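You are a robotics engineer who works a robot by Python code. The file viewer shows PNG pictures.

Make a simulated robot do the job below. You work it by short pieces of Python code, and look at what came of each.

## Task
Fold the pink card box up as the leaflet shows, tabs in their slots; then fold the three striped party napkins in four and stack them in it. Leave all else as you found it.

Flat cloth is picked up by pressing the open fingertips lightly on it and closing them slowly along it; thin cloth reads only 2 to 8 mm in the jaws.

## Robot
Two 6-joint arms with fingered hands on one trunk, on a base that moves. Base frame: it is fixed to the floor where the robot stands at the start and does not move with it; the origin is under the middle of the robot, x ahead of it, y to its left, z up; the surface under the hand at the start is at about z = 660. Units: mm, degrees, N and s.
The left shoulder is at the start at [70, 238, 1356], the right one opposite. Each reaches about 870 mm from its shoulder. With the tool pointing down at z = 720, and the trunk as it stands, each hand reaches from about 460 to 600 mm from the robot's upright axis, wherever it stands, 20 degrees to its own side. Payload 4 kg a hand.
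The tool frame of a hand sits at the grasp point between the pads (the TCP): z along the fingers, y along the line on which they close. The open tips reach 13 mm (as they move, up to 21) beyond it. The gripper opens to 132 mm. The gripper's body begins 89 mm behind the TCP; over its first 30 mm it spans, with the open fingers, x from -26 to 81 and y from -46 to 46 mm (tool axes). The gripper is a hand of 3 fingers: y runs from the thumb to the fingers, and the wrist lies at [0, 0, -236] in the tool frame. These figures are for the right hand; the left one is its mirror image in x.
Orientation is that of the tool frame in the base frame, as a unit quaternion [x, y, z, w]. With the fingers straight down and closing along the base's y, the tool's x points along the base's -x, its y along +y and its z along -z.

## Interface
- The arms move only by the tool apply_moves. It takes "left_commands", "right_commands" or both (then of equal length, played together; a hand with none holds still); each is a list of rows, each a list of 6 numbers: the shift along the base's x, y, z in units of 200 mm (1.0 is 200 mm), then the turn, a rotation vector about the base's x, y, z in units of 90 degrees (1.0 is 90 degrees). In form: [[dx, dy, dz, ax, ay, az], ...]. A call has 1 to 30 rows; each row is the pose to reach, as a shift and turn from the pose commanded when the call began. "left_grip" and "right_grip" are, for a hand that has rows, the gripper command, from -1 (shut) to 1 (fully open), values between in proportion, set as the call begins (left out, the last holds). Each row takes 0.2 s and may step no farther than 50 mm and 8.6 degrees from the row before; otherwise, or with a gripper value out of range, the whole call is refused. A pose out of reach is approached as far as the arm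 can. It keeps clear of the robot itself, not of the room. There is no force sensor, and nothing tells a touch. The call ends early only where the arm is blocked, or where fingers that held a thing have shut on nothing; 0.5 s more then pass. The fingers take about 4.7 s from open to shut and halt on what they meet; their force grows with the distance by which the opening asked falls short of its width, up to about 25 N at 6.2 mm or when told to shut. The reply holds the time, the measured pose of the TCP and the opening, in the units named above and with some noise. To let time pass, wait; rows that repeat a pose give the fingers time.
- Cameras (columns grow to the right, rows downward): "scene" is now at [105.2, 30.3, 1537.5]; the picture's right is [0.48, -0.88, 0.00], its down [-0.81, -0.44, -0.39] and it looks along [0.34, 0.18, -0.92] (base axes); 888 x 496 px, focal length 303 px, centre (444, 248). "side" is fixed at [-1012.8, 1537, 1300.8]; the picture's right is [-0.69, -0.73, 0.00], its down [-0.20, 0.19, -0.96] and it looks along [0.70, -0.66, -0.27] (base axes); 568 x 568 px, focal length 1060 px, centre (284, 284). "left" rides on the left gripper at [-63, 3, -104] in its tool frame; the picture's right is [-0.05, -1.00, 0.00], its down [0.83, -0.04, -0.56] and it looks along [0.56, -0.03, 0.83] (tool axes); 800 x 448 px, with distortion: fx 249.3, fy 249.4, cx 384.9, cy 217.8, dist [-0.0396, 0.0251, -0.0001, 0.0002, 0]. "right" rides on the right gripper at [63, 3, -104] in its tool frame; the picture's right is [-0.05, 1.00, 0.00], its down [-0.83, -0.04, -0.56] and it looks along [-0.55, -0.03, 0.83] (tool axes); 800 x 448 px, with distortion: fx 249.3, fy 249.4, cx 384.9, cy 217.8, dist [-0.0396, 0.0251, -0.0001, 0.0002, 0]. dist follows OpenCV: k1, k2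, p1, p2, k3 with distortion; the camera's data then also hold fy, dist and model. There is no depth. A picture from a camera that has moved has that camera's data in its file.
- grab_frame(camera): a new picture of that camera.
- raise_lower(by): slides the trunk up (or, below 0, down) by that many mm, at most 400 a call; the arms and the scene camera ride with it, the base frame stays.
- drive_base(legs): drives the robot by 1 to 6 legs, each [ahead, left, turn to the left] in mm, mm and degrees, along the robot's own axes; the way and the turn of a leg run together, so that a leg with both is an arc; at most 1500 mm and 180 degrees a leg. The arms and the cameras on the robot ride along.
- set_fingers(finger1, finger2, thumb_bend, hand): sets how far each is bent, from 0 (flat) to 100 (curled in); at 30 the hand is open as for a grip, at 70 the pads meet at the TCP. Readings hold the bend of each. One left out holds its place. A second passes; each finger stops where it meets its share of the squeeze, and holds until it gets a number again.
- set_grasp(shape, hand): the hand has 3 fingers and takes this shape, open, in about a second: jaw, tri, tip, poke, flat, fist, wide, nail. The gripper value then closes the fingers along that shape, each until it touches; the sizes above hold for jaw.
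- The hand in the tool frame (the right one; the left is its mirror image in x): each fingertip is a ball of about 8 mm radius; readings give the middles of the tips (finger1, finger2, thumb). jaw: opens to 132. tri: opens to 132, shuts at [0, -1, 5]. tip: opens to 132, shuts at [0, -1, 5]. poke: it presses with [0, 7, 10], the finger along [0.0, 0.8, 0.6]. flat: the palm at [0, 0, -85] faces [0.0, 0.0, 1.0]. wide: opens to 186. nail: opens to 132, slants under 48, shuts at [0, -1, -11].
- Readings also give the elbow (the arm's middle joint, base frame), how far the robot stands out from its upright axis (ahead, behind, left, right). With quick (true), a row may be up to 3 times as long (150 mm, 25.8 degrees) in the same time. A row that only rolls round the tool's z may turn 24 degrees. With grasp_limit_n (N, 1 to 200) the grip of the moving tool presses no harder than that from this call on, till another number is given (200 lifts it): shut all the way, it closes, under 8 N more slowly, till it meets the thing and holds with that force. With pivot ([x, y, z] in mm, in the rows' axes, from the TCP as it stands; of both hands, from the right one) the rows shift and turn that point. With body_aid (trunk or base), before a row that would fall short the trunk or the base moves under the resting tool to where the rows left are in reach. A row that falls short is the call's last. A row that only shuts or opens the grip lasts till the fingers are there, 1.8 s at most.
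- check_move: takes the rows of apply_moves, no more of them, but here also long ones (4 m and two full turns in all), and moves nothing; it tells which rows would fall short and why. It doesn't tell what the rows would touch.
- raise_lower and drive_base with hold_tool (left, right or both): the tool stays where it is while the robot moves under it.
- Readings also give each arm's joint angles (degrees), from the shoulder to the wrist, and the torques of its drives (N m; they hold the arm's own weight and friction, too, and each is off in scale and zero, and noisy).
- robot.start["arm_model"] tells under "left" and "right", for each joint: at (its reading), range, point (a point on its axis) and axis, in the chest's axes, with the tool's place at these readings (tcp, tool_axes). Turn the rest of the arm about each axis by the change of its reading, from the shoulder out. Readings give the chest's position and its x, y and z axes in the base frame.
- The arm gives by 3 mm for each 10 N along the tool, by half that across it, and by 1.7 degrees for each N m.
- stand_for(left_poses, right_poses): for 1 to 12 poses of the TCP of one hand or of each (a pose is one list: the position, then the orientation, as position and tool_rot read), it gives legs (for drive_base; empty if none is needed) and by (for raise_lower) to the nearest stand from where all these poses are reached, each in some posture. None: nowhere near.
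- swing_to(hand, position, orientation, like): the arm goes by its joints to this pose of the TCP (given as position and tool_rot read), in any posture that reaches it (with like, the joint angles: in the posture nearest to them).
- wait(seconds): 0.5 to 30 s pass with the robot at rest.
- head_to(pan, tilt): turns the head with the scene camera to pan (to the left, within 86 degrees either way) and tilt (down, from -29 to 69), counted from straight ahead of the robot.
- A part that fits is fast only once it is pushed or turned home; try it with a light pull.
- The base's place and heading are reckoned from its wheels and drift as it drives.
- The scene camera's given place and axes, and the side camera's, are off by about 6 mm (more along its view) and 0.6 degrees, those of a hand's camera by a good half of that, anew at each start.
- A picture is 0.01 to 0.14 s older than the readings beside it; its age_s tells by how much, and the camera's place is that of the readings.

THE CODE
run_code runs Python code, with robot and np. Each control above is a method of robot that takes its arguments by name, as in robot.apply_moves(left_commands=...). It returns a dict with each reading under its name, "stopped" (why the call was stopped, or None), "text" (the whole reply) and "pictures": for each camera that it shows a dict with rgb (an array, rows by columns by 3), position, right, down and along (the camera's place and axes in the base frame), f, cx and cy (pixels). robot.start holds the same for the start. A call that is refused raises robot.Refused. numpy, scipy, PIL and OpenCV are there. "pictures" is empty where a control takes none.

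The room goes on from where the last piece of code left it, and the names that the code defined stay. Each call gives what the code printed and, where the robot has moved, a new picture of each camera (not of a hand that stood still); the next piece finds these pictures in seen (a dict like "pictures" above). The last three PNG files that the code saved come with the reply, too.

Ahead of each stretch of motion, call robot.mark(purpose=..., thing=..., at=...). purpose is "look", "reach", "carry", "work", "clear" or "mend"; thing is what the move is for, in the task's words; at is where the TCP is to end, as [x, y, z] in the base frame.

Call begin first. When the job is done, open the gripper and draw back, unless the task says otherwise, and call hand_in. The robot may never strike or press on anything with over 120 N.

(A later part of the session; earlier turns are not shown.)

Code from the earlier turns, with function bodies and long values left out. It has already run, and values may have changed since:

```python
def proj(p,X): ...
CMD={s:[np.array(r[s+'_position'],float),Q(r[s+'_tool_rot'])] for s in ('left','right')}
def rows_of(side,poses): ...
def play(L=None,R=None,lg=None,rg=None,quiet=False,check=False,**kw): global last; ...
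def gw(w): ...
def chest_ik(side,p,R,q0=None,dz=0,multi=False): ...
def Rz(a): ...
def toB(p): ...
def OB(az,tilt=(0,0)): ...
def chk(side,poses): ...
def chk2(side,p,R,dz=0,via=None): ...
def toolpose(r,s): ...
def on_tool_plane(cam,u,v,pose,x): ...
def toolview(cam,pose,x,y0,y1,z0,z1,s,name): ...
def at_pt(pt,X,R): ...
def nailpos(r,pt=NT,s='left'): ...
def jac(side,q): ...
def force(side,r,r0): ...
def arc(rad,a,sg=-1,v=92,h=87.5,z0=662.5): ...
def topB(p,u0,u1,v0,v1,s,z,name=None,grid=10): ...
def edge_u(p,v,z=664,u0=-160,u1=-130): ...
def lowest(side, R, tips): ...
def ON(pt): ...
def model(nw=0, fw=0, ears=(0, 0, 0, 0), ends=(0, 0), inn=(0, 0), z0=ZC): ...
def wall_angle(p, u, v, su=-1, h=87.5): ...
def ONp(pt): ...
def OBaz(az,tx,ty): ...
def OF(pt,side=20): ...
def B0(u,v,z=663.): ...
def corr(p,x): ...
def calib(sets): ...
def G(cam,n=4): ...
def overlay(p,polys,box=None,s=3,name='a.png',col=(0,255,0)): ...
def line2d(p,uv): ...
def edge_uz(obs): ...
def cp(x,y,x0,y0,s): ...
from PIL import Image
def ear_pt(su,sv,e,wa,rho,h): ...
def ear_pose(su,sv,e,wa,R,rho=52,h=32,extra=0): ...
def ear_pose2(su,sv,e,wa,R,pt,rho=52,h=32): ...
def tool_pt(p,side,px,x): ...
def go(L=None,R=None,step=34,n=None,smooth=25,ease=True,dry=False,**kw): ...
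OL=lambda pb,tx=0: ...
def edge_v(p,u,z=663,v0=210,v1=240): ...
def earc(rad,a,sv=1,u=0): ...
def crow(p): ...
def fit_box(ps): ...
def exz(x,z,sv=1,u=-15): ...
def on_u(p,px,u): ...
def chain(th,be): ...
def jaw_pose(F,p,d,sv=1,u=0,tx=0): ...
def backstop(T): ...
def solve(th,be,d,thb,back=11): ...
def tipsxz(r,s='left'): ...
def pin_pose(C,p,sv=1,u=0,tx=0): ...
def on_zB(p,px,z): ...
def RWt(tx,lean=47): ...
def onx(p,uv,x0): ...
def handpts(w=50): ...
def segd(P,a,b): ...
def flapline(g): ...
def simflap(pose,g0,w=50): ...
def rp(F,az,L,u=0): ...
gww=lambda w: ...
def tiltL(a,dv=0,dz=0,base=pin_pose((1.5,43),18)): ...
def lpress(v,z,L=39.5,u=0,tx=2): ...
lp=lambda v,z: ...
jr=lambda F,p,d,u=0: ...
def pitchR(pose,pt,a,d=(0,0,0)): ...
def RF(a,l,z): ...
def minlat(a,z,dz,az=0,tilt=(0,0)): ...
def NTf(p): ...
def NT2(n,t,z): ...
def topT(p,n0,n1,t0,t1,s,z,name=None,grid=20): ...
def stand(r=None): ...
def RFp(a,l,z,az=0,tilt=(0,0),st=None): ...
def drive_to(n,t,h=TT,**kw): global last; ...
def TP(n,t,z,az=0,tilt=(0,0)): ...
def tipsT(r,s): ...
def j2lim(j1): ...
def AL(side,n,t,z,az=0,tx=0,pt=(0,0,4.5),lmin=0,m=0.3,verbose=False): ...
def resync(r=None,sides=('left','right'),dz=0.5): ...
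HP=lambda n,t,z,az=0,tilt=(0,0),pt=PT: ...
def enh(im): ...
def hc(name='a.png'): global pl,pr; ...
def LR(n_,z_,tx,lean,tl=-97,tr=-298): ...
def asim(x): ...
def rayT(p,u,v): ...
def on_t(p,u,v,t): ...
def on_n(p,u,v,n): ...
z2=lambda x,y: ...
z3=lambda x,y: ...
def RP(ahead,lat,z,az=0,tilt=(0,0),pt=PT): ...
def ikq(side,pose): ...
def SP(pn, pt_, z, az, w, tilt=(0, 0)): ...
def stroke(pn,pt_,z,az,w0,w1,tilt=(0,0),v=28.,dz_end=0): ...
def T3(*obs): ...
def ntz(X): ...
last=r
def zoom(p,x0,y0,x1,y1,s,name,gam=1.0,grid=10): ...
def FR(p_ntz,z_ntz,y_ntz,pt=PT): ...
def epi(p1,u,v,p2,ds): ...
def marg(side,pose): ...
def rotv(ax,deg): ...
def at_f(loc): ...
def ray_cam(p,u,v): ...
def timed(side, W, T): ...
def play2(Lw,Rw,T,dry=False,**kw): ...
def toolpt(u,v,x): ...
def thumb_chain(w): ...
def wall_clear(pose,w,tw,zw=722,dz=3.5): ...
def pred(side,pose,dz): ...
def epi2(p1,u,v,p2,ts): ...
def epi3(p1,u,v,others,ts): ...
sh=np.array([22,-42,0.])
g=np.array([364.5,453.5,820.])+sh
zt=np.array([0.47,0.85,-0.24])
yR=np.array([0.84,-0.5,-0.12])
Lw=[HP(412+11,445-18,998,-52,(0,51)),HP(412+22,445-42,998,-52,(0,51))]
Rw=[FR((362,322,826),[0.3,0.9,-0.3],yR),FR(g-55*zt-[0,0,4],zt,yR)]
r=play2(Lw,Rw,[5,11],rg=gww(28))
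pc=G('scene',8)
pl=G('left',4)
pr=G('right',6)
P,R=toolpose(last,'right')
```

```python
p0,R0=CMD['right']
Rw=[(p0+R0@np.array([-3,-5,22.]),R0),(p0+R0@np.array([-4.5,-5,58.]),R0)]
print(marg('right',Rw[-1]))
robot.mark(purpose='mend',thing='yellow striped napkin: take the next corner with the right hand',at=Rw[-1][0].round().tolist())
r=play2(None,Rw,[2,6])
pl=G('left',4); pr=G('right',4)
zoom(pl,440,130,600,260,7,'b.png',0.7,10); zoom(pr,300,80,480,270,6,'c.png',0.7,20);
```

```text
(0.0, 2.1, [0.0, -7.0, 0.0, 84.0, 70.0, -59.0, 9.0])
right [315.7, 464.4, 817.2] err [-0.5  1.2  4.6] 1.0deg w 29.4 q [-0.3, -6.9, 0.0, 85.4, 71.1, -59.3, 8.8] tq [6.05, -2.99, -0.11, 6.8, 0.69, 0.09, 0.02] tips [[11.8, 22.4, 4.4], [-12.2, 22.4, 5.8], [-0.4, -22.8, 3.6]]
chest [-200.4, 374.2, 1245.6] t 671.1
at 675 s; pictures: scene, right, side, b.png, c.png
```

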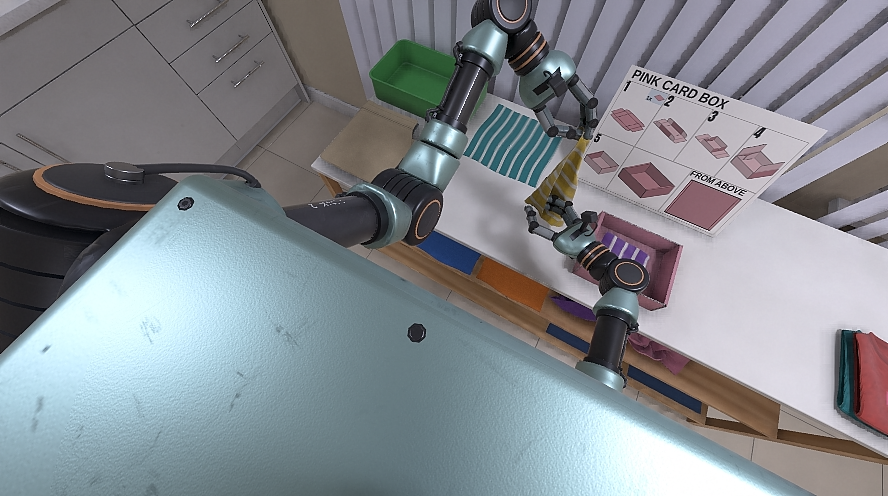

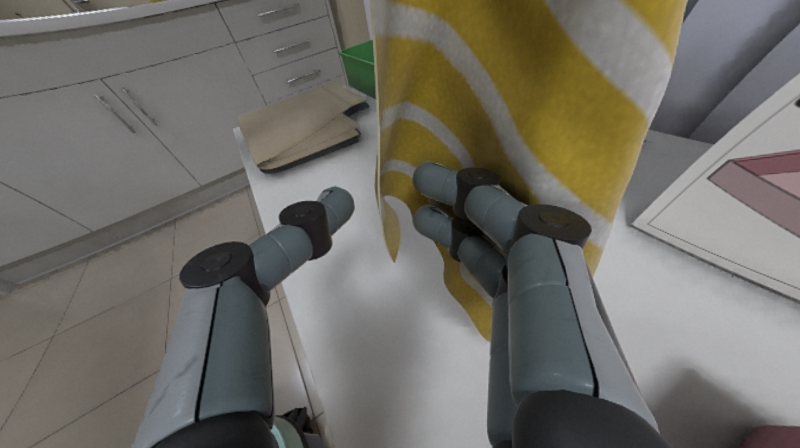

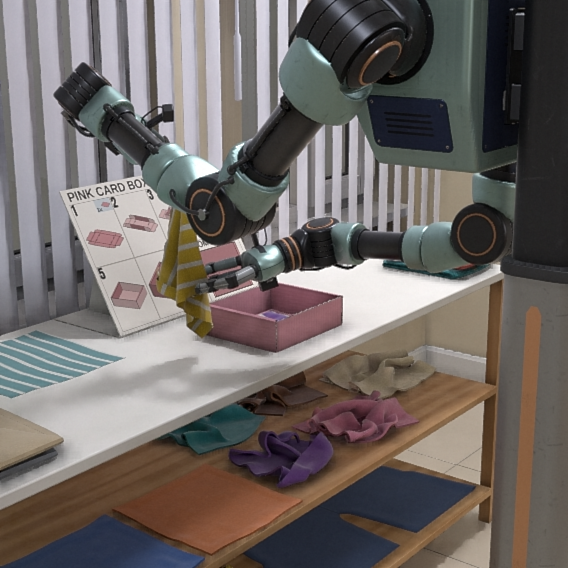

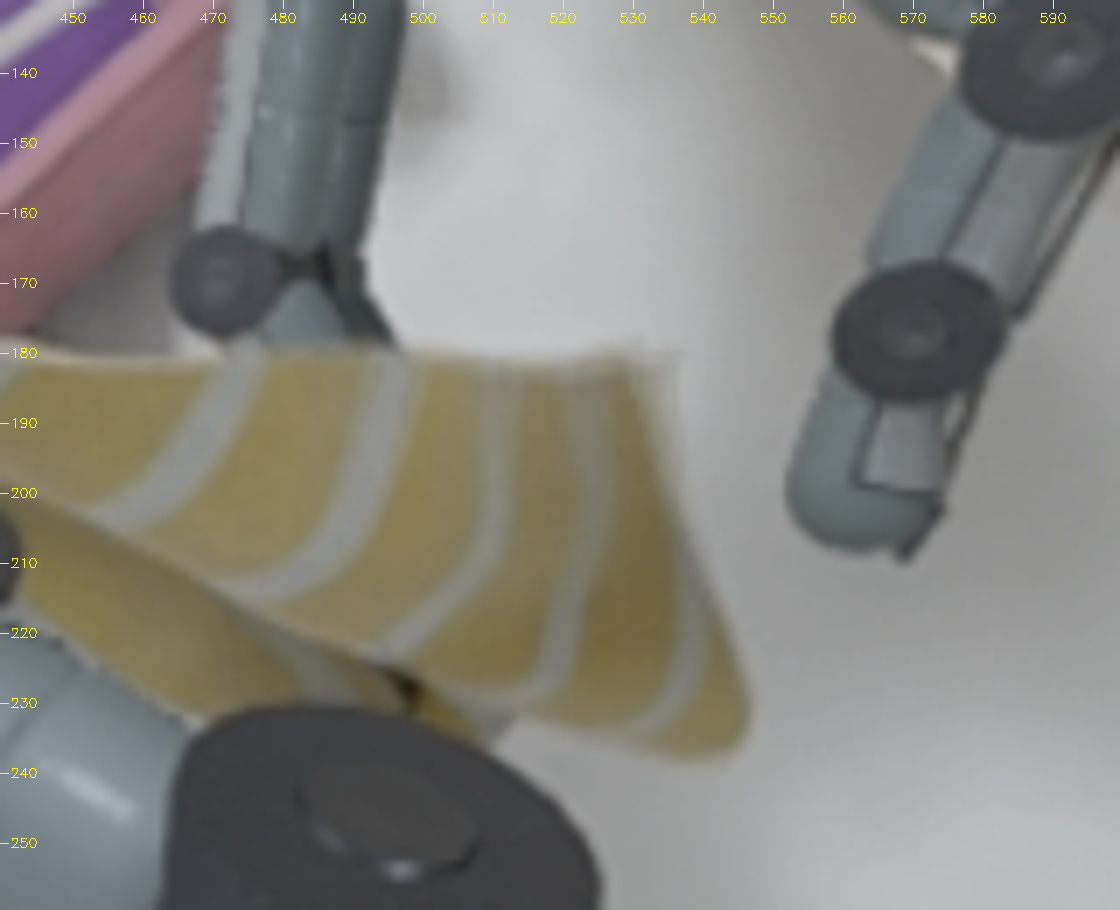

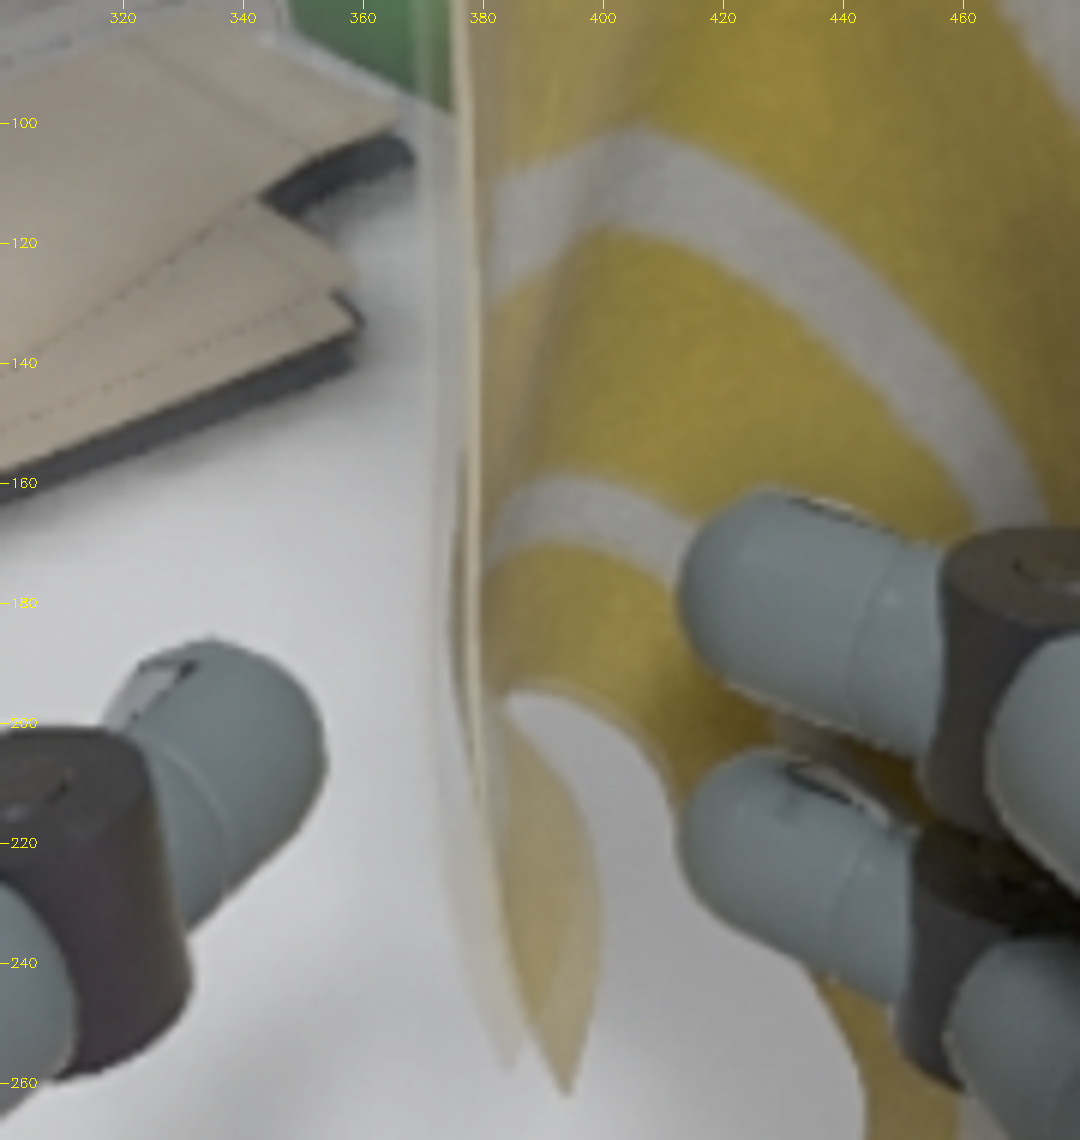

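```python
r=play(R=[CMD['right']]*2,rg=-1,grasp_limit_n=12)
pa=G('right',2); print(r['right_fingertips'])
Lw=[HP(440,470,975,-25,(-6,44)),HP(445,532,935,0,(-12,27))]
Rw=[HP(415,368,870,-10,(-14,-55)),HP(445,325,931,0,(-12,-31))]
for a,b in zip(Lw,Rw): print(marg('left',a),marg('right',b))
play2(Lw,Rw,[7,15],dry=True)
robot.mark(purpose='mend',thing='yellow striped napkin: spread it between both hands',at=Rw[-1][0].round().tolist())
r=play2(Lw,Rw,[7,15],lg=-1,rg=-1,grasp_limit_n=14)
print(tipsT(r,'left'),tipsT(r,'right'))
pc=G('scene',3); pd=G('side',3)
zoom(pa,300,80,480,270,4,'a.png',0.7,20); zoom(pc,470,110,650,260,7,'b.png',0.7,20); zoom(pd,80,170,280,380,5,'c.png',0.7,20);
```

```text
right [315.4, 464.2, 817.3] err [-0.8  1.   4.7] 1.0deg w 0.0 q [-0.3, -6.9, 0.0, 85.5, 71.0, -59.3, 8.9] tq [6.46, -2.57, 0.07, 6.22, 0.72, 0.0, -0.04] tips [[11.8, 3.9, 5.7], [-11.8, 4.0, 6.1], [-0.3, -5.9, 4.5]]
chest [-200.5, 374.1, 1245.6] t 677.6
[[11.8, 3.9, 5.7], [-11.8, 4.0, 6.1], [-0.3, -5.9, 4.5]]
(0.0, 13.0, [36.0, -1.0, 0.0, 86.0, 46.0, -108.0, -5.0]) (0.0, 8.5, [18.0, -1.0, 0.0, 87.0, 53.0, -86.0, 16.0])
(0.0, 12.3, [33.0, -0.0, 0.0, 92.0, 28.0, -109.0, 12.0]) (0.0, 6.3, [31.0, -6.0, 0.0, 92.0, 26.0, -106.0, 14.0])
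in reach
left [360.7, 593.8, 938.4] err [-0.6  0.6 -0.5] 1.4deg w 0.0 q [31.7, -0.5, 0.0, 93.2, 28.2, -108.9, 13.9] tq [17.09, 0.76, 0.47, 3.73, 0.05, 0.12, -0.03] tips [[-13.0, 6.4, 6.7], [11.2, 1.4, 5.3], [-0.2, -2.9, 4.4]]
right [391.4, 385.4, 938.3] err [-0.8  1.3  3.5] 1.0deg w 0.0 q [30.6, -5.3, 0.0, 92.9, 27.8, -106.7, 14.7] tq [12.17, -0.45, 0.02, 6.07, 0.17, 0.36, -0.07] tips [[11.8, 3.9, 5.7], [-12.5, 2.3, 3.9], [0.2, -3.8, 4.1]]
chest [-199.9, 374.4, 1245.6] t 684.3
[[450.9, 520.6, 939.9], [446.4, 542.4, 929.0], [441.7, 532.4, 934.1]] [[447.7, 336.9, 940.6], [447.3, 315.4, 929.0], [440.6, 326.6, 934.3]]
at 686 s; pictures: scene, right, left, side, a.png, b.png, c.png
```

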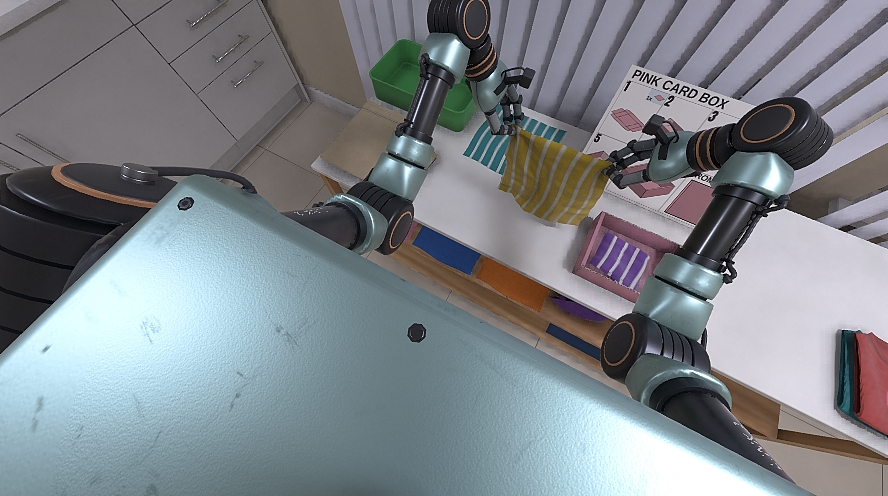

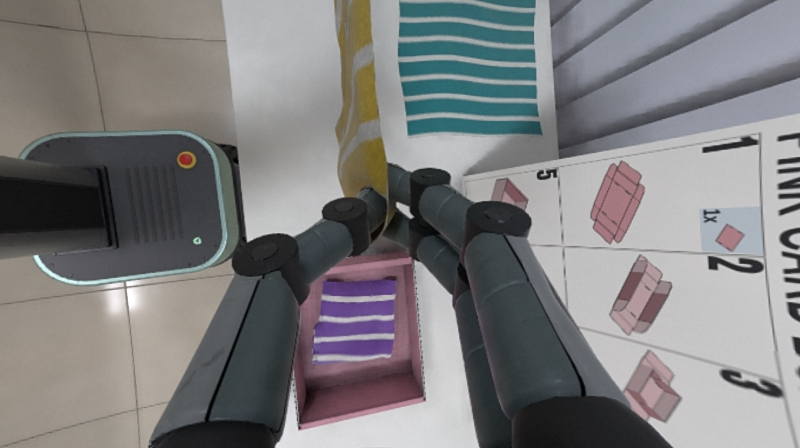

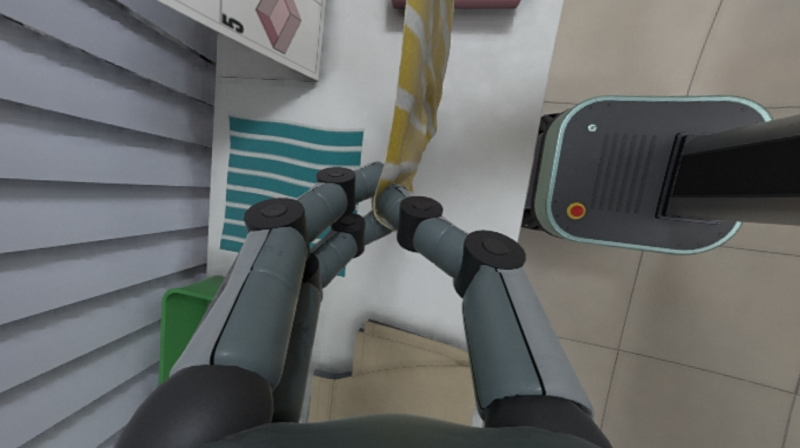

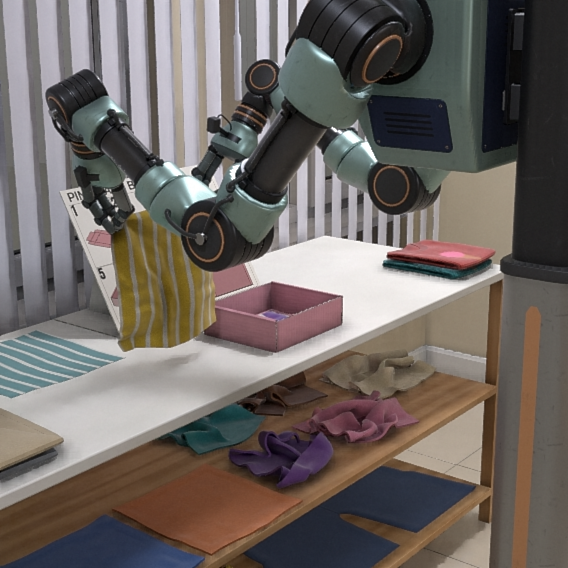

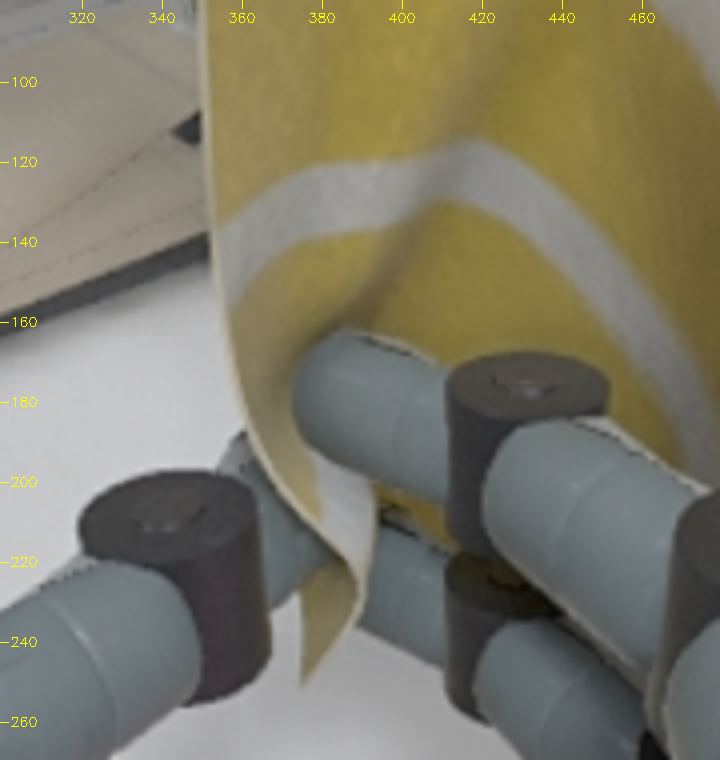

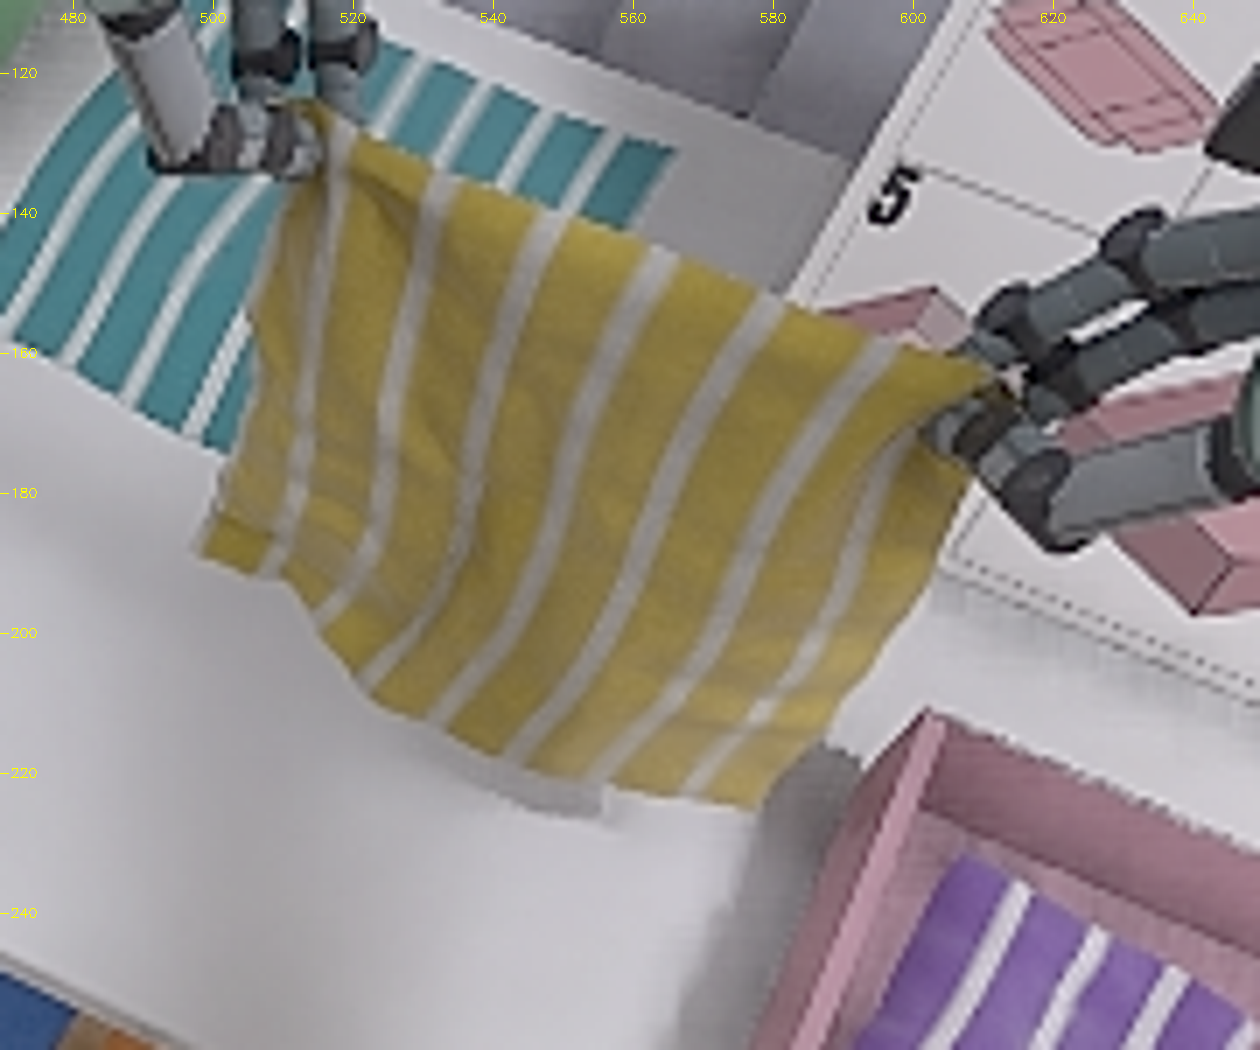

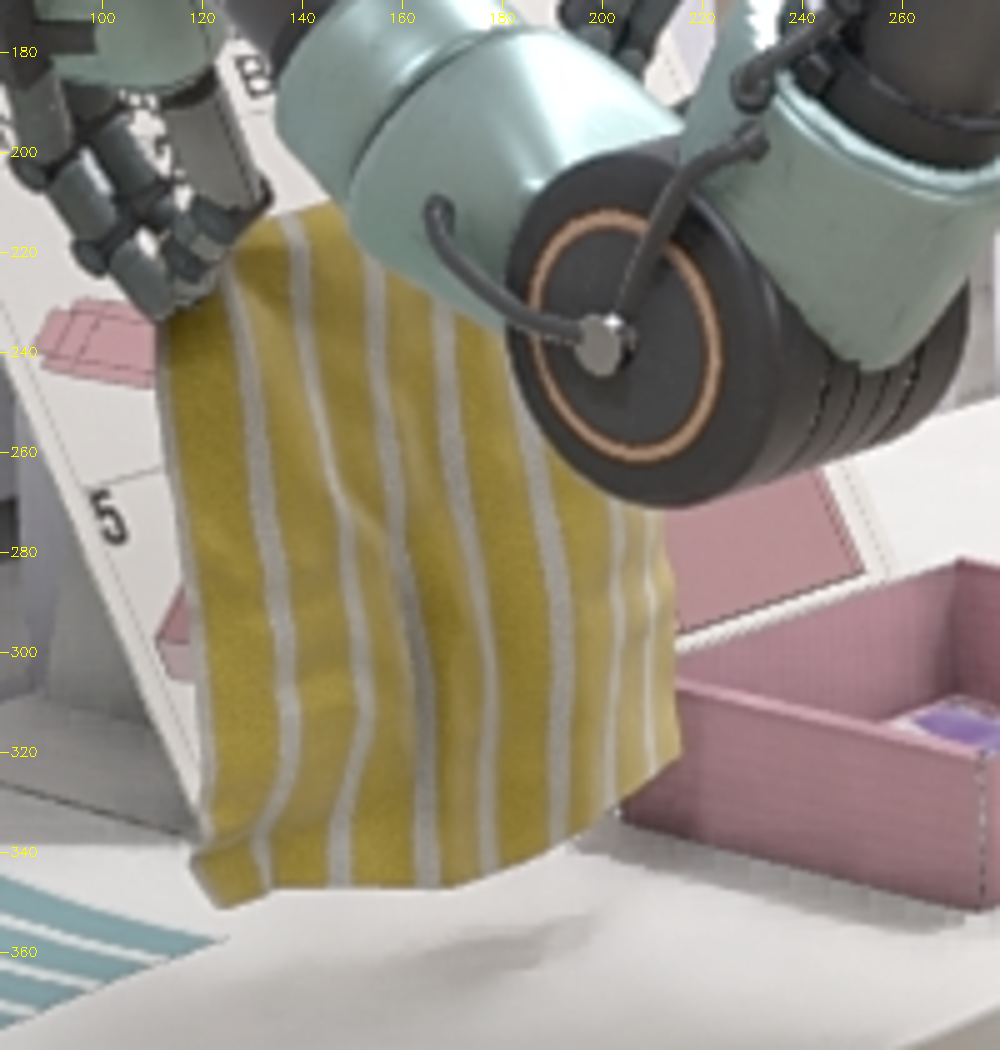

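```python
pc=G('scene',6); pd=G('side',6)
zoom(pc,485,165,600,235,11,'b.png',0.7,10); zoom(pd,105,300,225,365,10,'c.png',0.7,10)
for nm,obs in [('D',[(pc,497.5,188),(pd,124,351)]),('s2',[(pc,514,199),(pd,147.5,347)]),('s4',[(pc,531,213),(pd,177.5,344)]),('A',[(pc,577.5,225),(pd,215.5,319)])]:
    X,e=T3(*obs); print(nm,ntz(X),np.round(e,1).tolist())
for n,z,tx in [(358,900,-5),(385,885,-6),(430,845,-8),(470,805,-10),(505,768,-14),(470,752,-10),(430,715,-6),(398,688,-5),(383,677,-5),(353,679,-2),(341,690,2)]:
    AL('left',n,532,z,0,tx,lmin=3,m=0.6,verbose=True); AL('right',n,325,z-4,0,tx,lmin=3,m=0.6,verbose=True)
```

```text
D [446.3 530.4 720.8] [[-0.0, 0.8], [-1.0, -0.6]]
s2 [443.  477.5 712.9] [[-0.0, 0.2], [-0.2, -0.1]]
s4 [429.5 419.3 705.3] [[-0.0, 0.4], [-0.5, -0.2]]
A [448.3 298.4 716.2] [[-0.0, 0.4], [-0.5, -0.2]]
left (358, 532, 900) lean 29.0 [  20.    1.    0.  104.   34. -115.   16.] e 0.9
right (358, 325, 896) lean 29.0 [  19.   -9.    0.  105.   22. -115.   14.] e 0.8
left (385, 532, 885) lean 20.0 [  24.   -5.    0.   99.   17. -115.    9.] e 0.1
right (385, 325, 881) lean 27.0 [  22.   -9.    0.   98.   19. -111.   12.] e 0.0
left (430, 532, 845) lean 11.0 [  28.  -10.    0.   86.    2. -105.    4.] e 0.0
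right (430, 325, 841) lean 23.0 [  26.  -10.    0.   85.   14. -101.    8.] e 0.0
left (470, 532, 805) lean 5.0 [ 32. -12.   0.  71.  -6. -93.   4.] e 0.0
right (470, 325, 801) lean 16.0 [ 31. -12.   0.  70.   5. -90.   6.] e 0.0
left (505, 532, 768) lean 3.0 [ 36. -11.   0.  57.  -7. -80.   5.] e 0.0
right (505, 325, 764) lean 9.0 [ 36. -13.   0.  56.  -4. -77.   7.] e 0.0
left (470, 532, 752) lean 3.0 [ 32. -12.   0.  62.  -8. -84.   5.] e 0.0
right (470, 325, 748) lean 14.0 [ 31. -11.   0.  61.   3. -81.   6.] e 0.0
left (430, 532, 715) lean 6.0 [ 27. -10.   0.  64.  -3. -85.   3.] e 0.0
right (430, 325, 711) lean 18.0 [ 26. -10.   0.  63.   9. -81.   4.] e 0.0
left (398, 532, 688) lean 9.0 [ 21.  -9.   0.  68.   0. -83.   2.] e 0.0
right (398, 325, 684) lean 20.0 [ 21.  -9.   0.  66.  11. -80.   2.] e 0.0
left (383, 532, 677) lean 10.0 [ 18.  -9.   0.  70.   2. -83.   1.] e 0.0
right (383, 325, 673) lean 21.0 [ 18.  -9.   0.  67.  13. -79.   1.] e 0.0
left (353, 532, 679) lean 12.0 [ 14.  -8.   0.  75.   4. -87.   1.] e 0.0
right (353, 325, 675) lean 23.0 [ 14.  -8.   0.  73.  15. -84.   1.] e 0.0
left (341, 532, 690) lean 12.0 [ 15.  -8.   0.  76.   4. -93.   2.] e 0.0
right (341, 325, 686) lean 23.0 [ 15.  -8.   0.  74.  15. -89.   3.] e 0.0
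at 686 s; pictures: b.png, c.png
```

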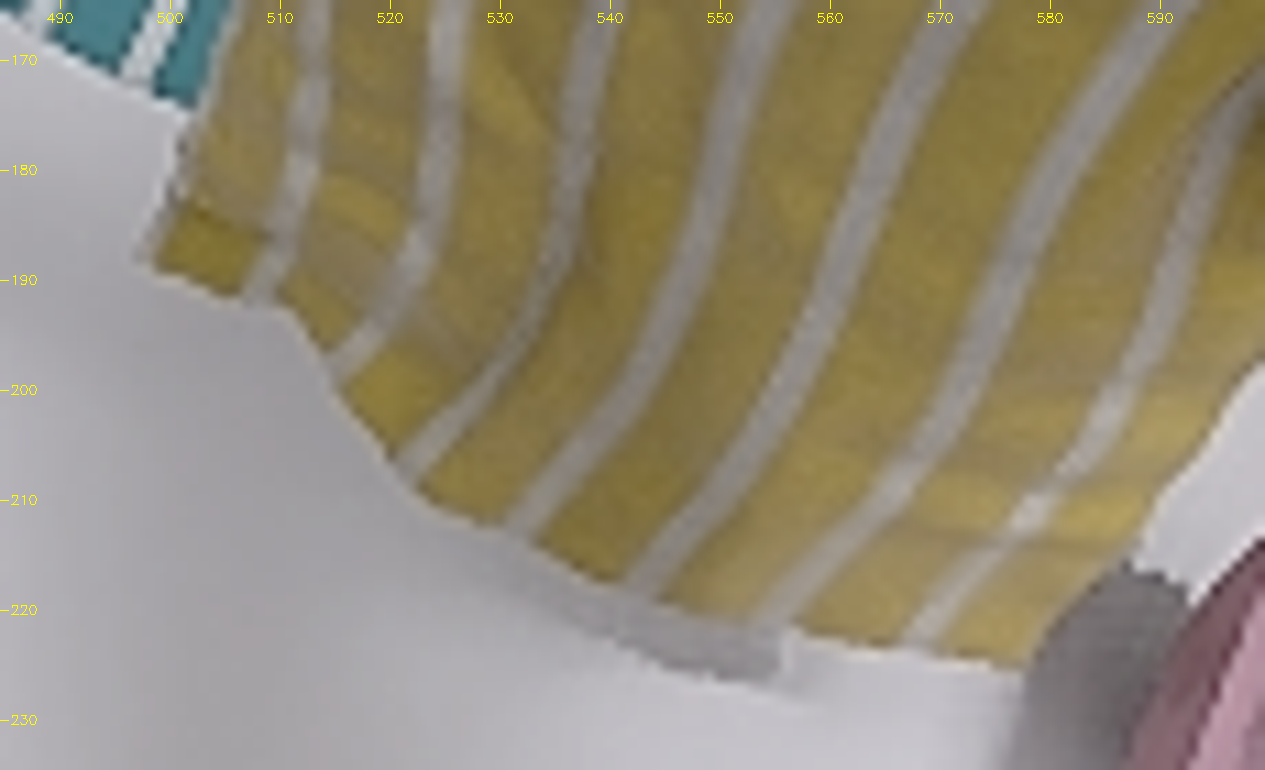

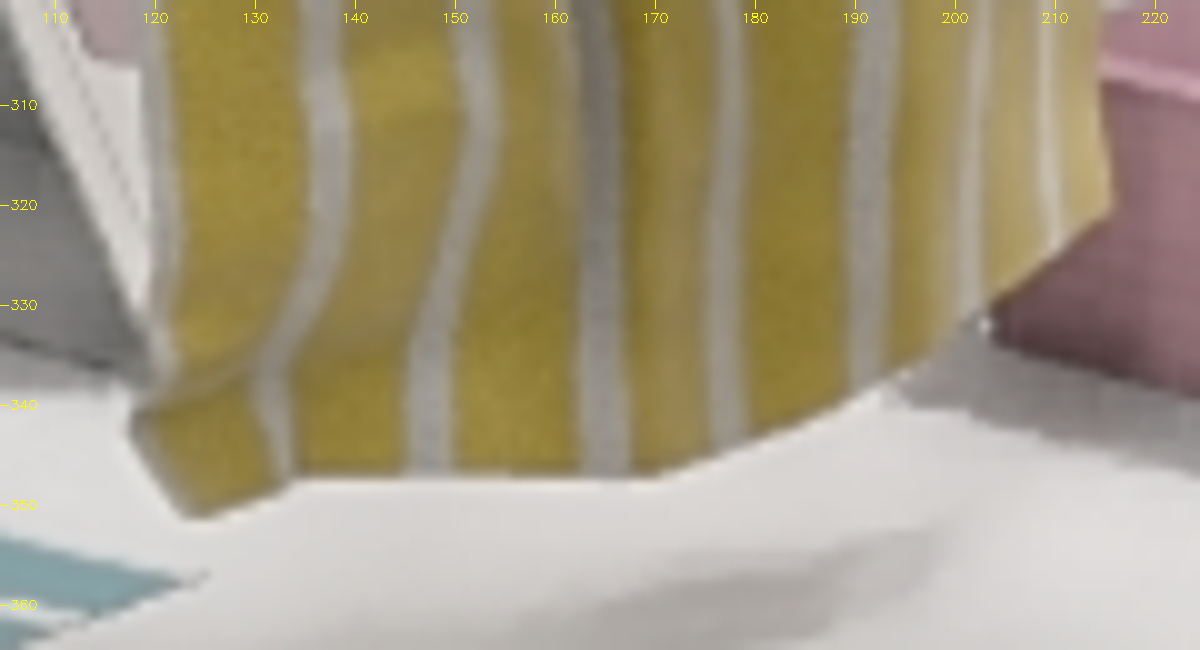

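```python
way=[(385,922,-8,30),(366,893,-7,27),(380,877,-7,22),(415,847,-8,14),(460,806,-10,8),(502,766,-14,4)]
Lw=[AL('left',n,532,z,0,tx,lmin=l,m=0.6,verbose=True) for n,z,tx,l in way]
Rw=[AL('right',n,325,z-4,0,tx,lmin=max(l,12),m=0.6,verbose=True) for n,z,tx,l in way]
T=[4,7,9,12,15,19]
play2(Lw,Rw,T,dry=True)
robot.mark(purpose='work',thing='yellow striped napkin: first fold, lay its lower half',at=Rw[-1][0].round().tolist())
r=play2(Lw,Rw,T)
print(tipsT(r,'left'),tipsT(r,'right'))
pc=G('scene',6); pd=G('side',4); hc('c.png')
Image.fromarray(topT(pc,300,540,270,580,4,662.5,None,20)).save('a.png'); zoom(pd,60,270,260,400,6,'b.png',0.8,20);
```

```text
left (385, 532, 922) lean 30.0 [  24.    2.    0.  102.   35. -114.   17.] e 0.0
left (366, 532, 893) lean 27.0 [  20.   -0.    0.  104.   29. -114.   14.] e 0.0
left (380, 532, 877) lean 22.0 [  22.   -4.    0.  100.   20. -113.   10.] e 0.0
left (415, 532, 847) lean 14.0 [  25.   -9.    0.   90.    6. -107.    5.] e 0.0
left (460, 532, 806) lean 8.0 [ 30. -10.   0.  75.  -2. -95.   3.] e 0.0
left (502, 532, 766) lean 4.0 [ 35. -11.   0.  58.  -6. -80.   5.] e 0.0
right (385, 325, 918) lean 30.0 [  23.   -8.    0.  103.   24. -114.   15.] e 0.0
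right (366, 325, 889) lean 29.0 [  18.   -9.    0.  104.   22. -112.   13.] e 0.0
right (380, 325, 873) lean 28.0 [  20.   -9.    0.  100.   20. -109.   12.] e 0.0
right (415, 325, 843) lean 25.0 [  23.   -9.    0.   89.   16. -102.    9.] e 0.0
right (460, 325, 802) lean 18.0 [ 29. -11.   0.  74.   7. -91.   6.] e 0.0
right (502, 325, 762) lean 12.0 [ 35. -12.   0.  57.   0. -77.   6.] e 0.0
in reach
left [417.0, 601.0, 769.6] err [-0.8  1.2 -0.8] 1.3deg w 0.0 q [33.7, -10.8, 0.0, 61.1, -6.0, -79.7, 5.2] tq [17.42, -2.34, 0.47, 4.36, 0.02, 0.08, -0.07] tips [[-13.0, 6.4, 6.7], [11.2, 1.4, 5.3], [-0.2, -2.9, 4.4]]
right [448.3, 394.7, 770.1] err [0.1 0.9 3.8] 0.8deg w 0.0 q [34.5, -11.7, 0.0, 58.9, 1.5, -78.4, 5.7] tq [13.15, -2.58, -0.05, 6.61, 0.19, 0.27, -0.08] tips [[11.8, 3.9, 5.7], [-12.5, 2.3, 3.9], [0.2, -3.8, 4.1]]
chest [-199.4, 374.4, 1245.6] t 689.8
[[508.3, 520.3, 765.8], [503.0, 544.5, 764.0], [498.7, 533.1, 764.6]] [[505.9, 337.7, 768.2], [504.7, 313.6, 764.2], [498.4, 326.1, 765.4]]
at 690 s; pictures: scene, right, left, side, c.png, a.png, b.png
```

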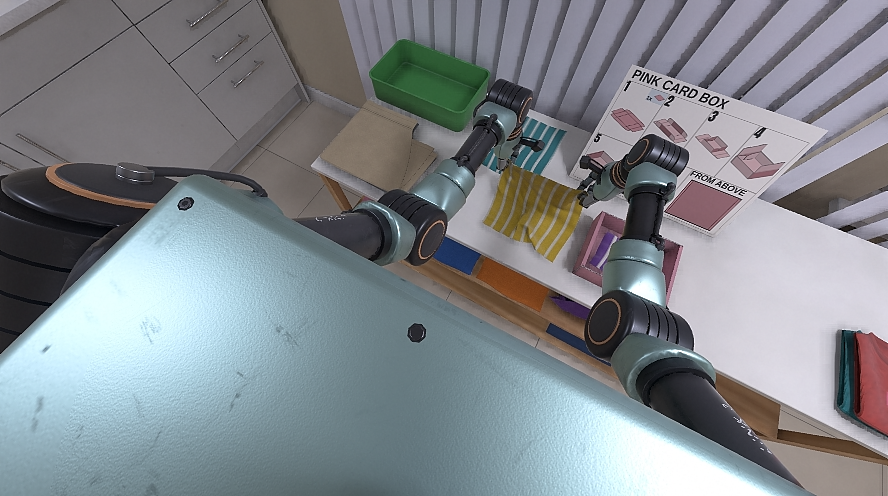

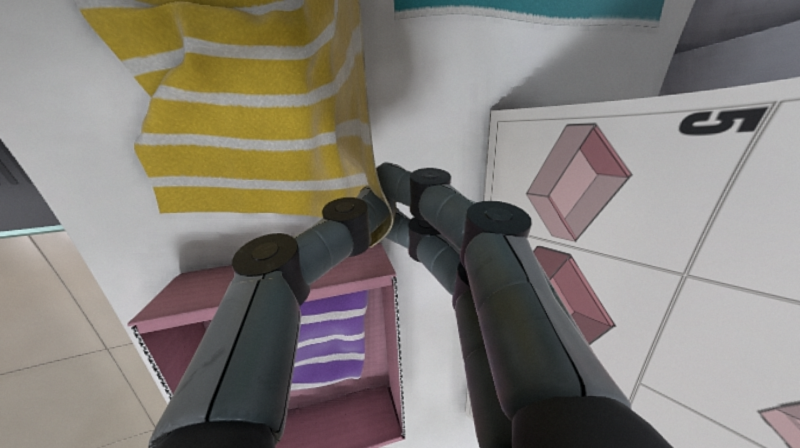

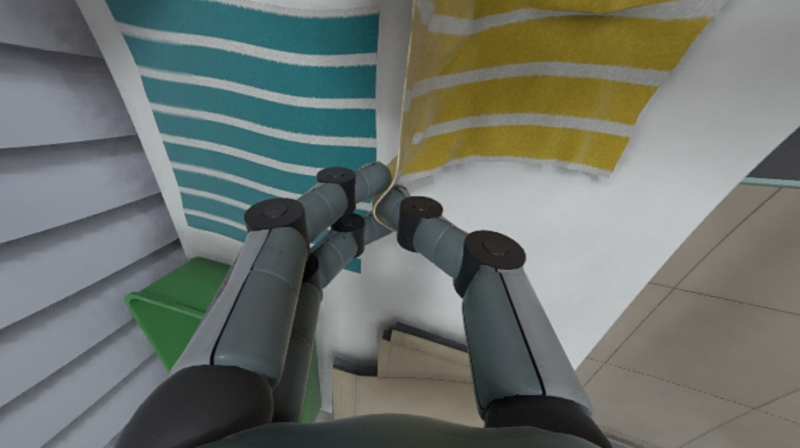

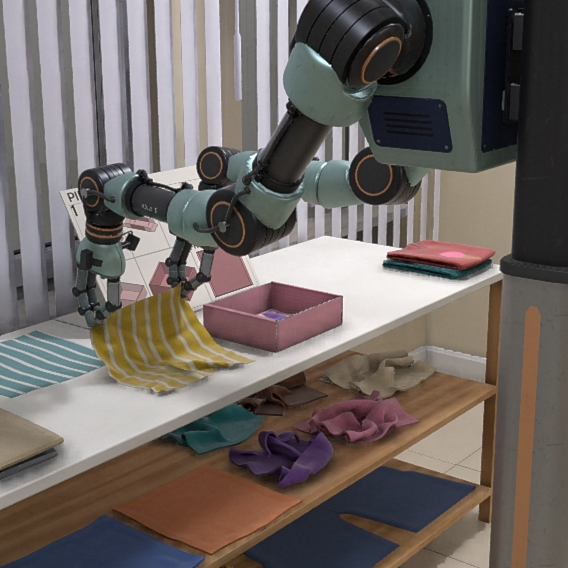

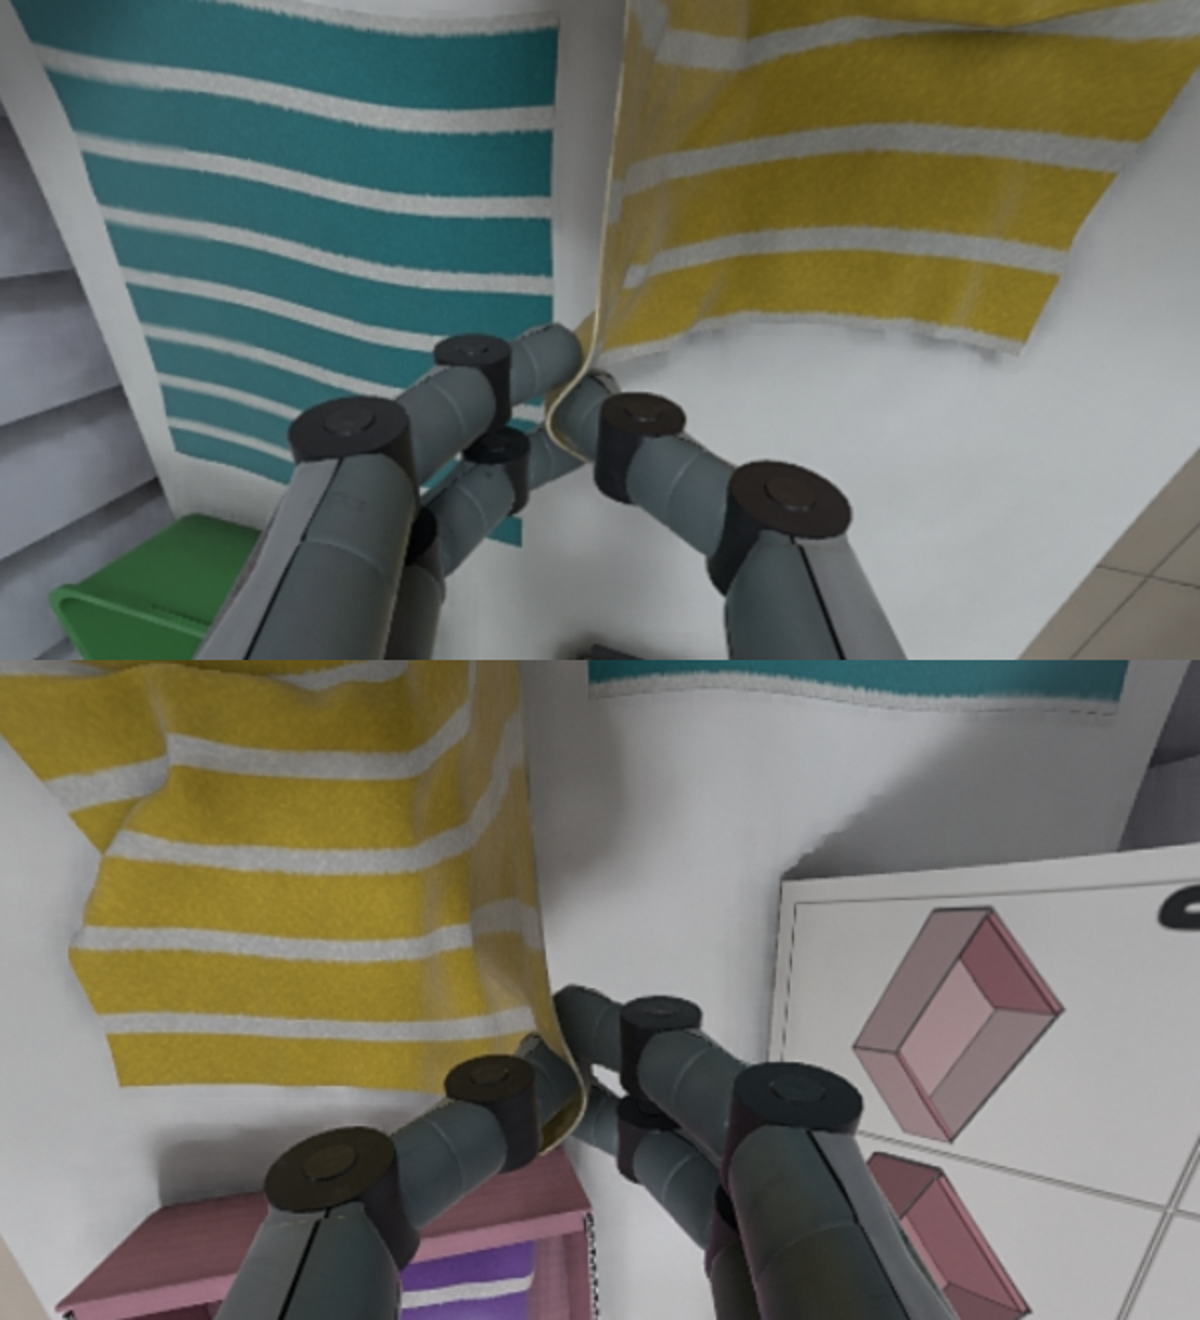

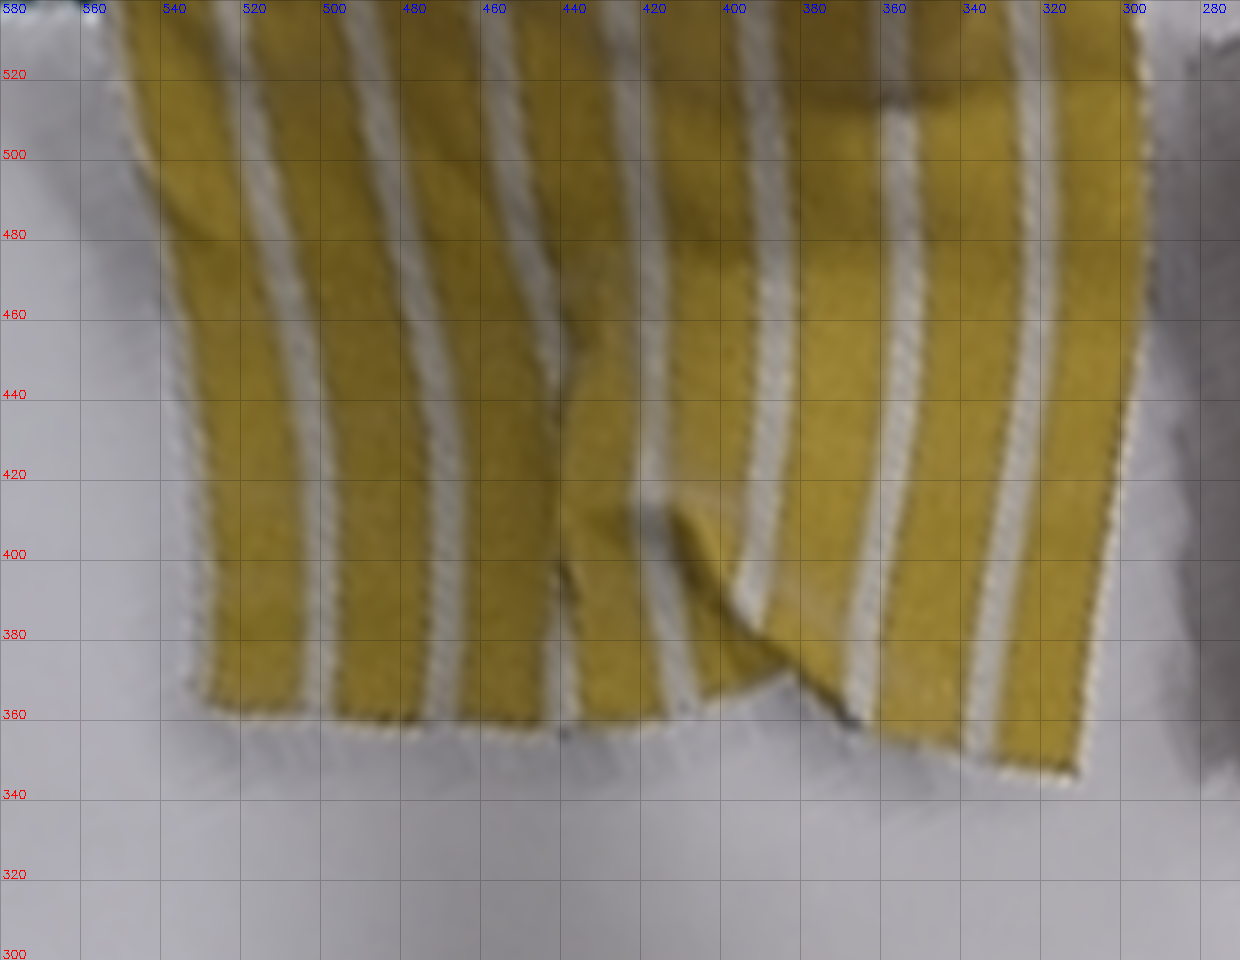

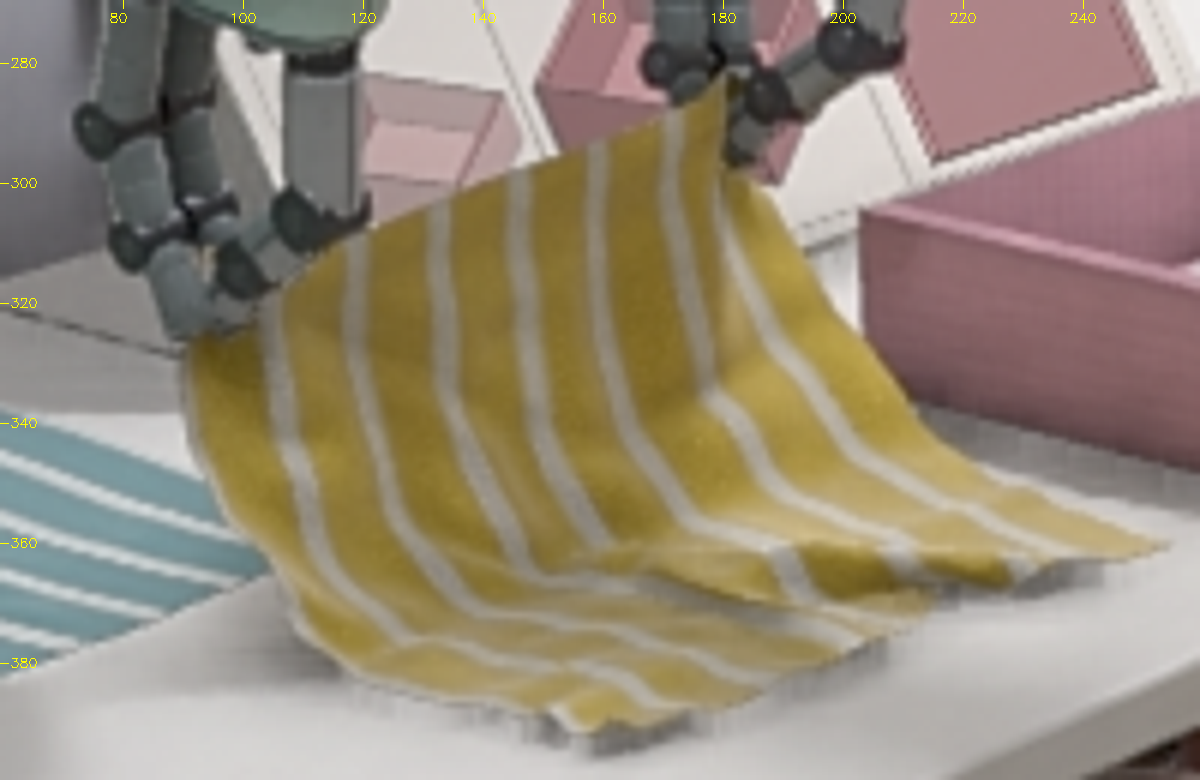

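```python
way=[(522,778,-18,4),(546,766,-23,4)]
Lw=[AL('left',n,532,z,0,tx,lmin=l,m=0.6,verbose=True) for n,z,tx,l in way]
Rw=[AL('right',n-2,325,z-4,0,tx,lmin=11,m=0.6,verbose=True) for n,z,tx,l in way]
T=[3,6]
play2(Lw,Rw,T,dry=True)
robot.mark(purpose='work',thing='yellow striped napkin: first fold, draw its lower half flat',at=Rw[-1][0].round().tolist())
r=play2(Lw,Rw,T)
print(tipsT(r,'left'),tipsT(r,'right'))
pc=G('scene',6); pd=G('side',4); hc('c.png')
Image.fromarray(topT(pc,330,570,270,580,4,662.5,None,20)).save('a.png'); zoom(pd,50,270,250,400,6,'b.png',0.8,20);
```

```text
left (522, 532, 778) lean 4.0 [ 36. -11.   0.  58.  -6. -77.   5.] e 0.0
left (546, 532, 766) lean 4.0 [ 37. -10.   0.  53.  -6. -67.   5.] e 0.0
right (520, 325, 774) lean 11.0 [ 35. -13.   0.  58.  -2. -74.   6.] e 0.0
right (544, 325, 762) lean 11.0 [ 37. -12.   0.  52.  -1. -65.   6.] e 0.0
in reach
left [460.9, 607.4, 769.1] err [ 0.3  1.3 -1. ] 1.2deg w 0.0 q [36.2, -10.4, 0.0, 54.7, -6.4, -67.0, 5.8] tq [17.95, -1.93, 0.46, 4.48, -0.02, 0.16, -0.05] tips [[-13.0, 6.4, 6.7], [11.2, 1.4, 5.3], [-0.2, -2.9, 4.4]]
right [489.2, 400.2, 769.7] err [0.1 0.3 3.6] 1.1deg w 0.0 q [36.1, -11.6, 0.0, 54.1, 0.1, -66.3, 4.9] tq [13.36, -2.71, -0.08, 6.73, 0.06, 0.28, -0.04] tips [[11.8, 3.9, 5.7], [-12.5, 2.3, 3.9], [0.2, -3.8, 4.1]]
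chest [-199.1, 374.3, 1245.6] t 691.6
[[553.2, 520.3, 766.5], [548.1, 544.4, 764.0], [543.8, 533.0, 763.9]] [[547.6, 337.0, 768.5], [546.7, 312.9, 764.6], [540.5, 325.6, 764.6]]
at 692 s; pictures: scene, right, left, side, c.png, a.png, b.png
```

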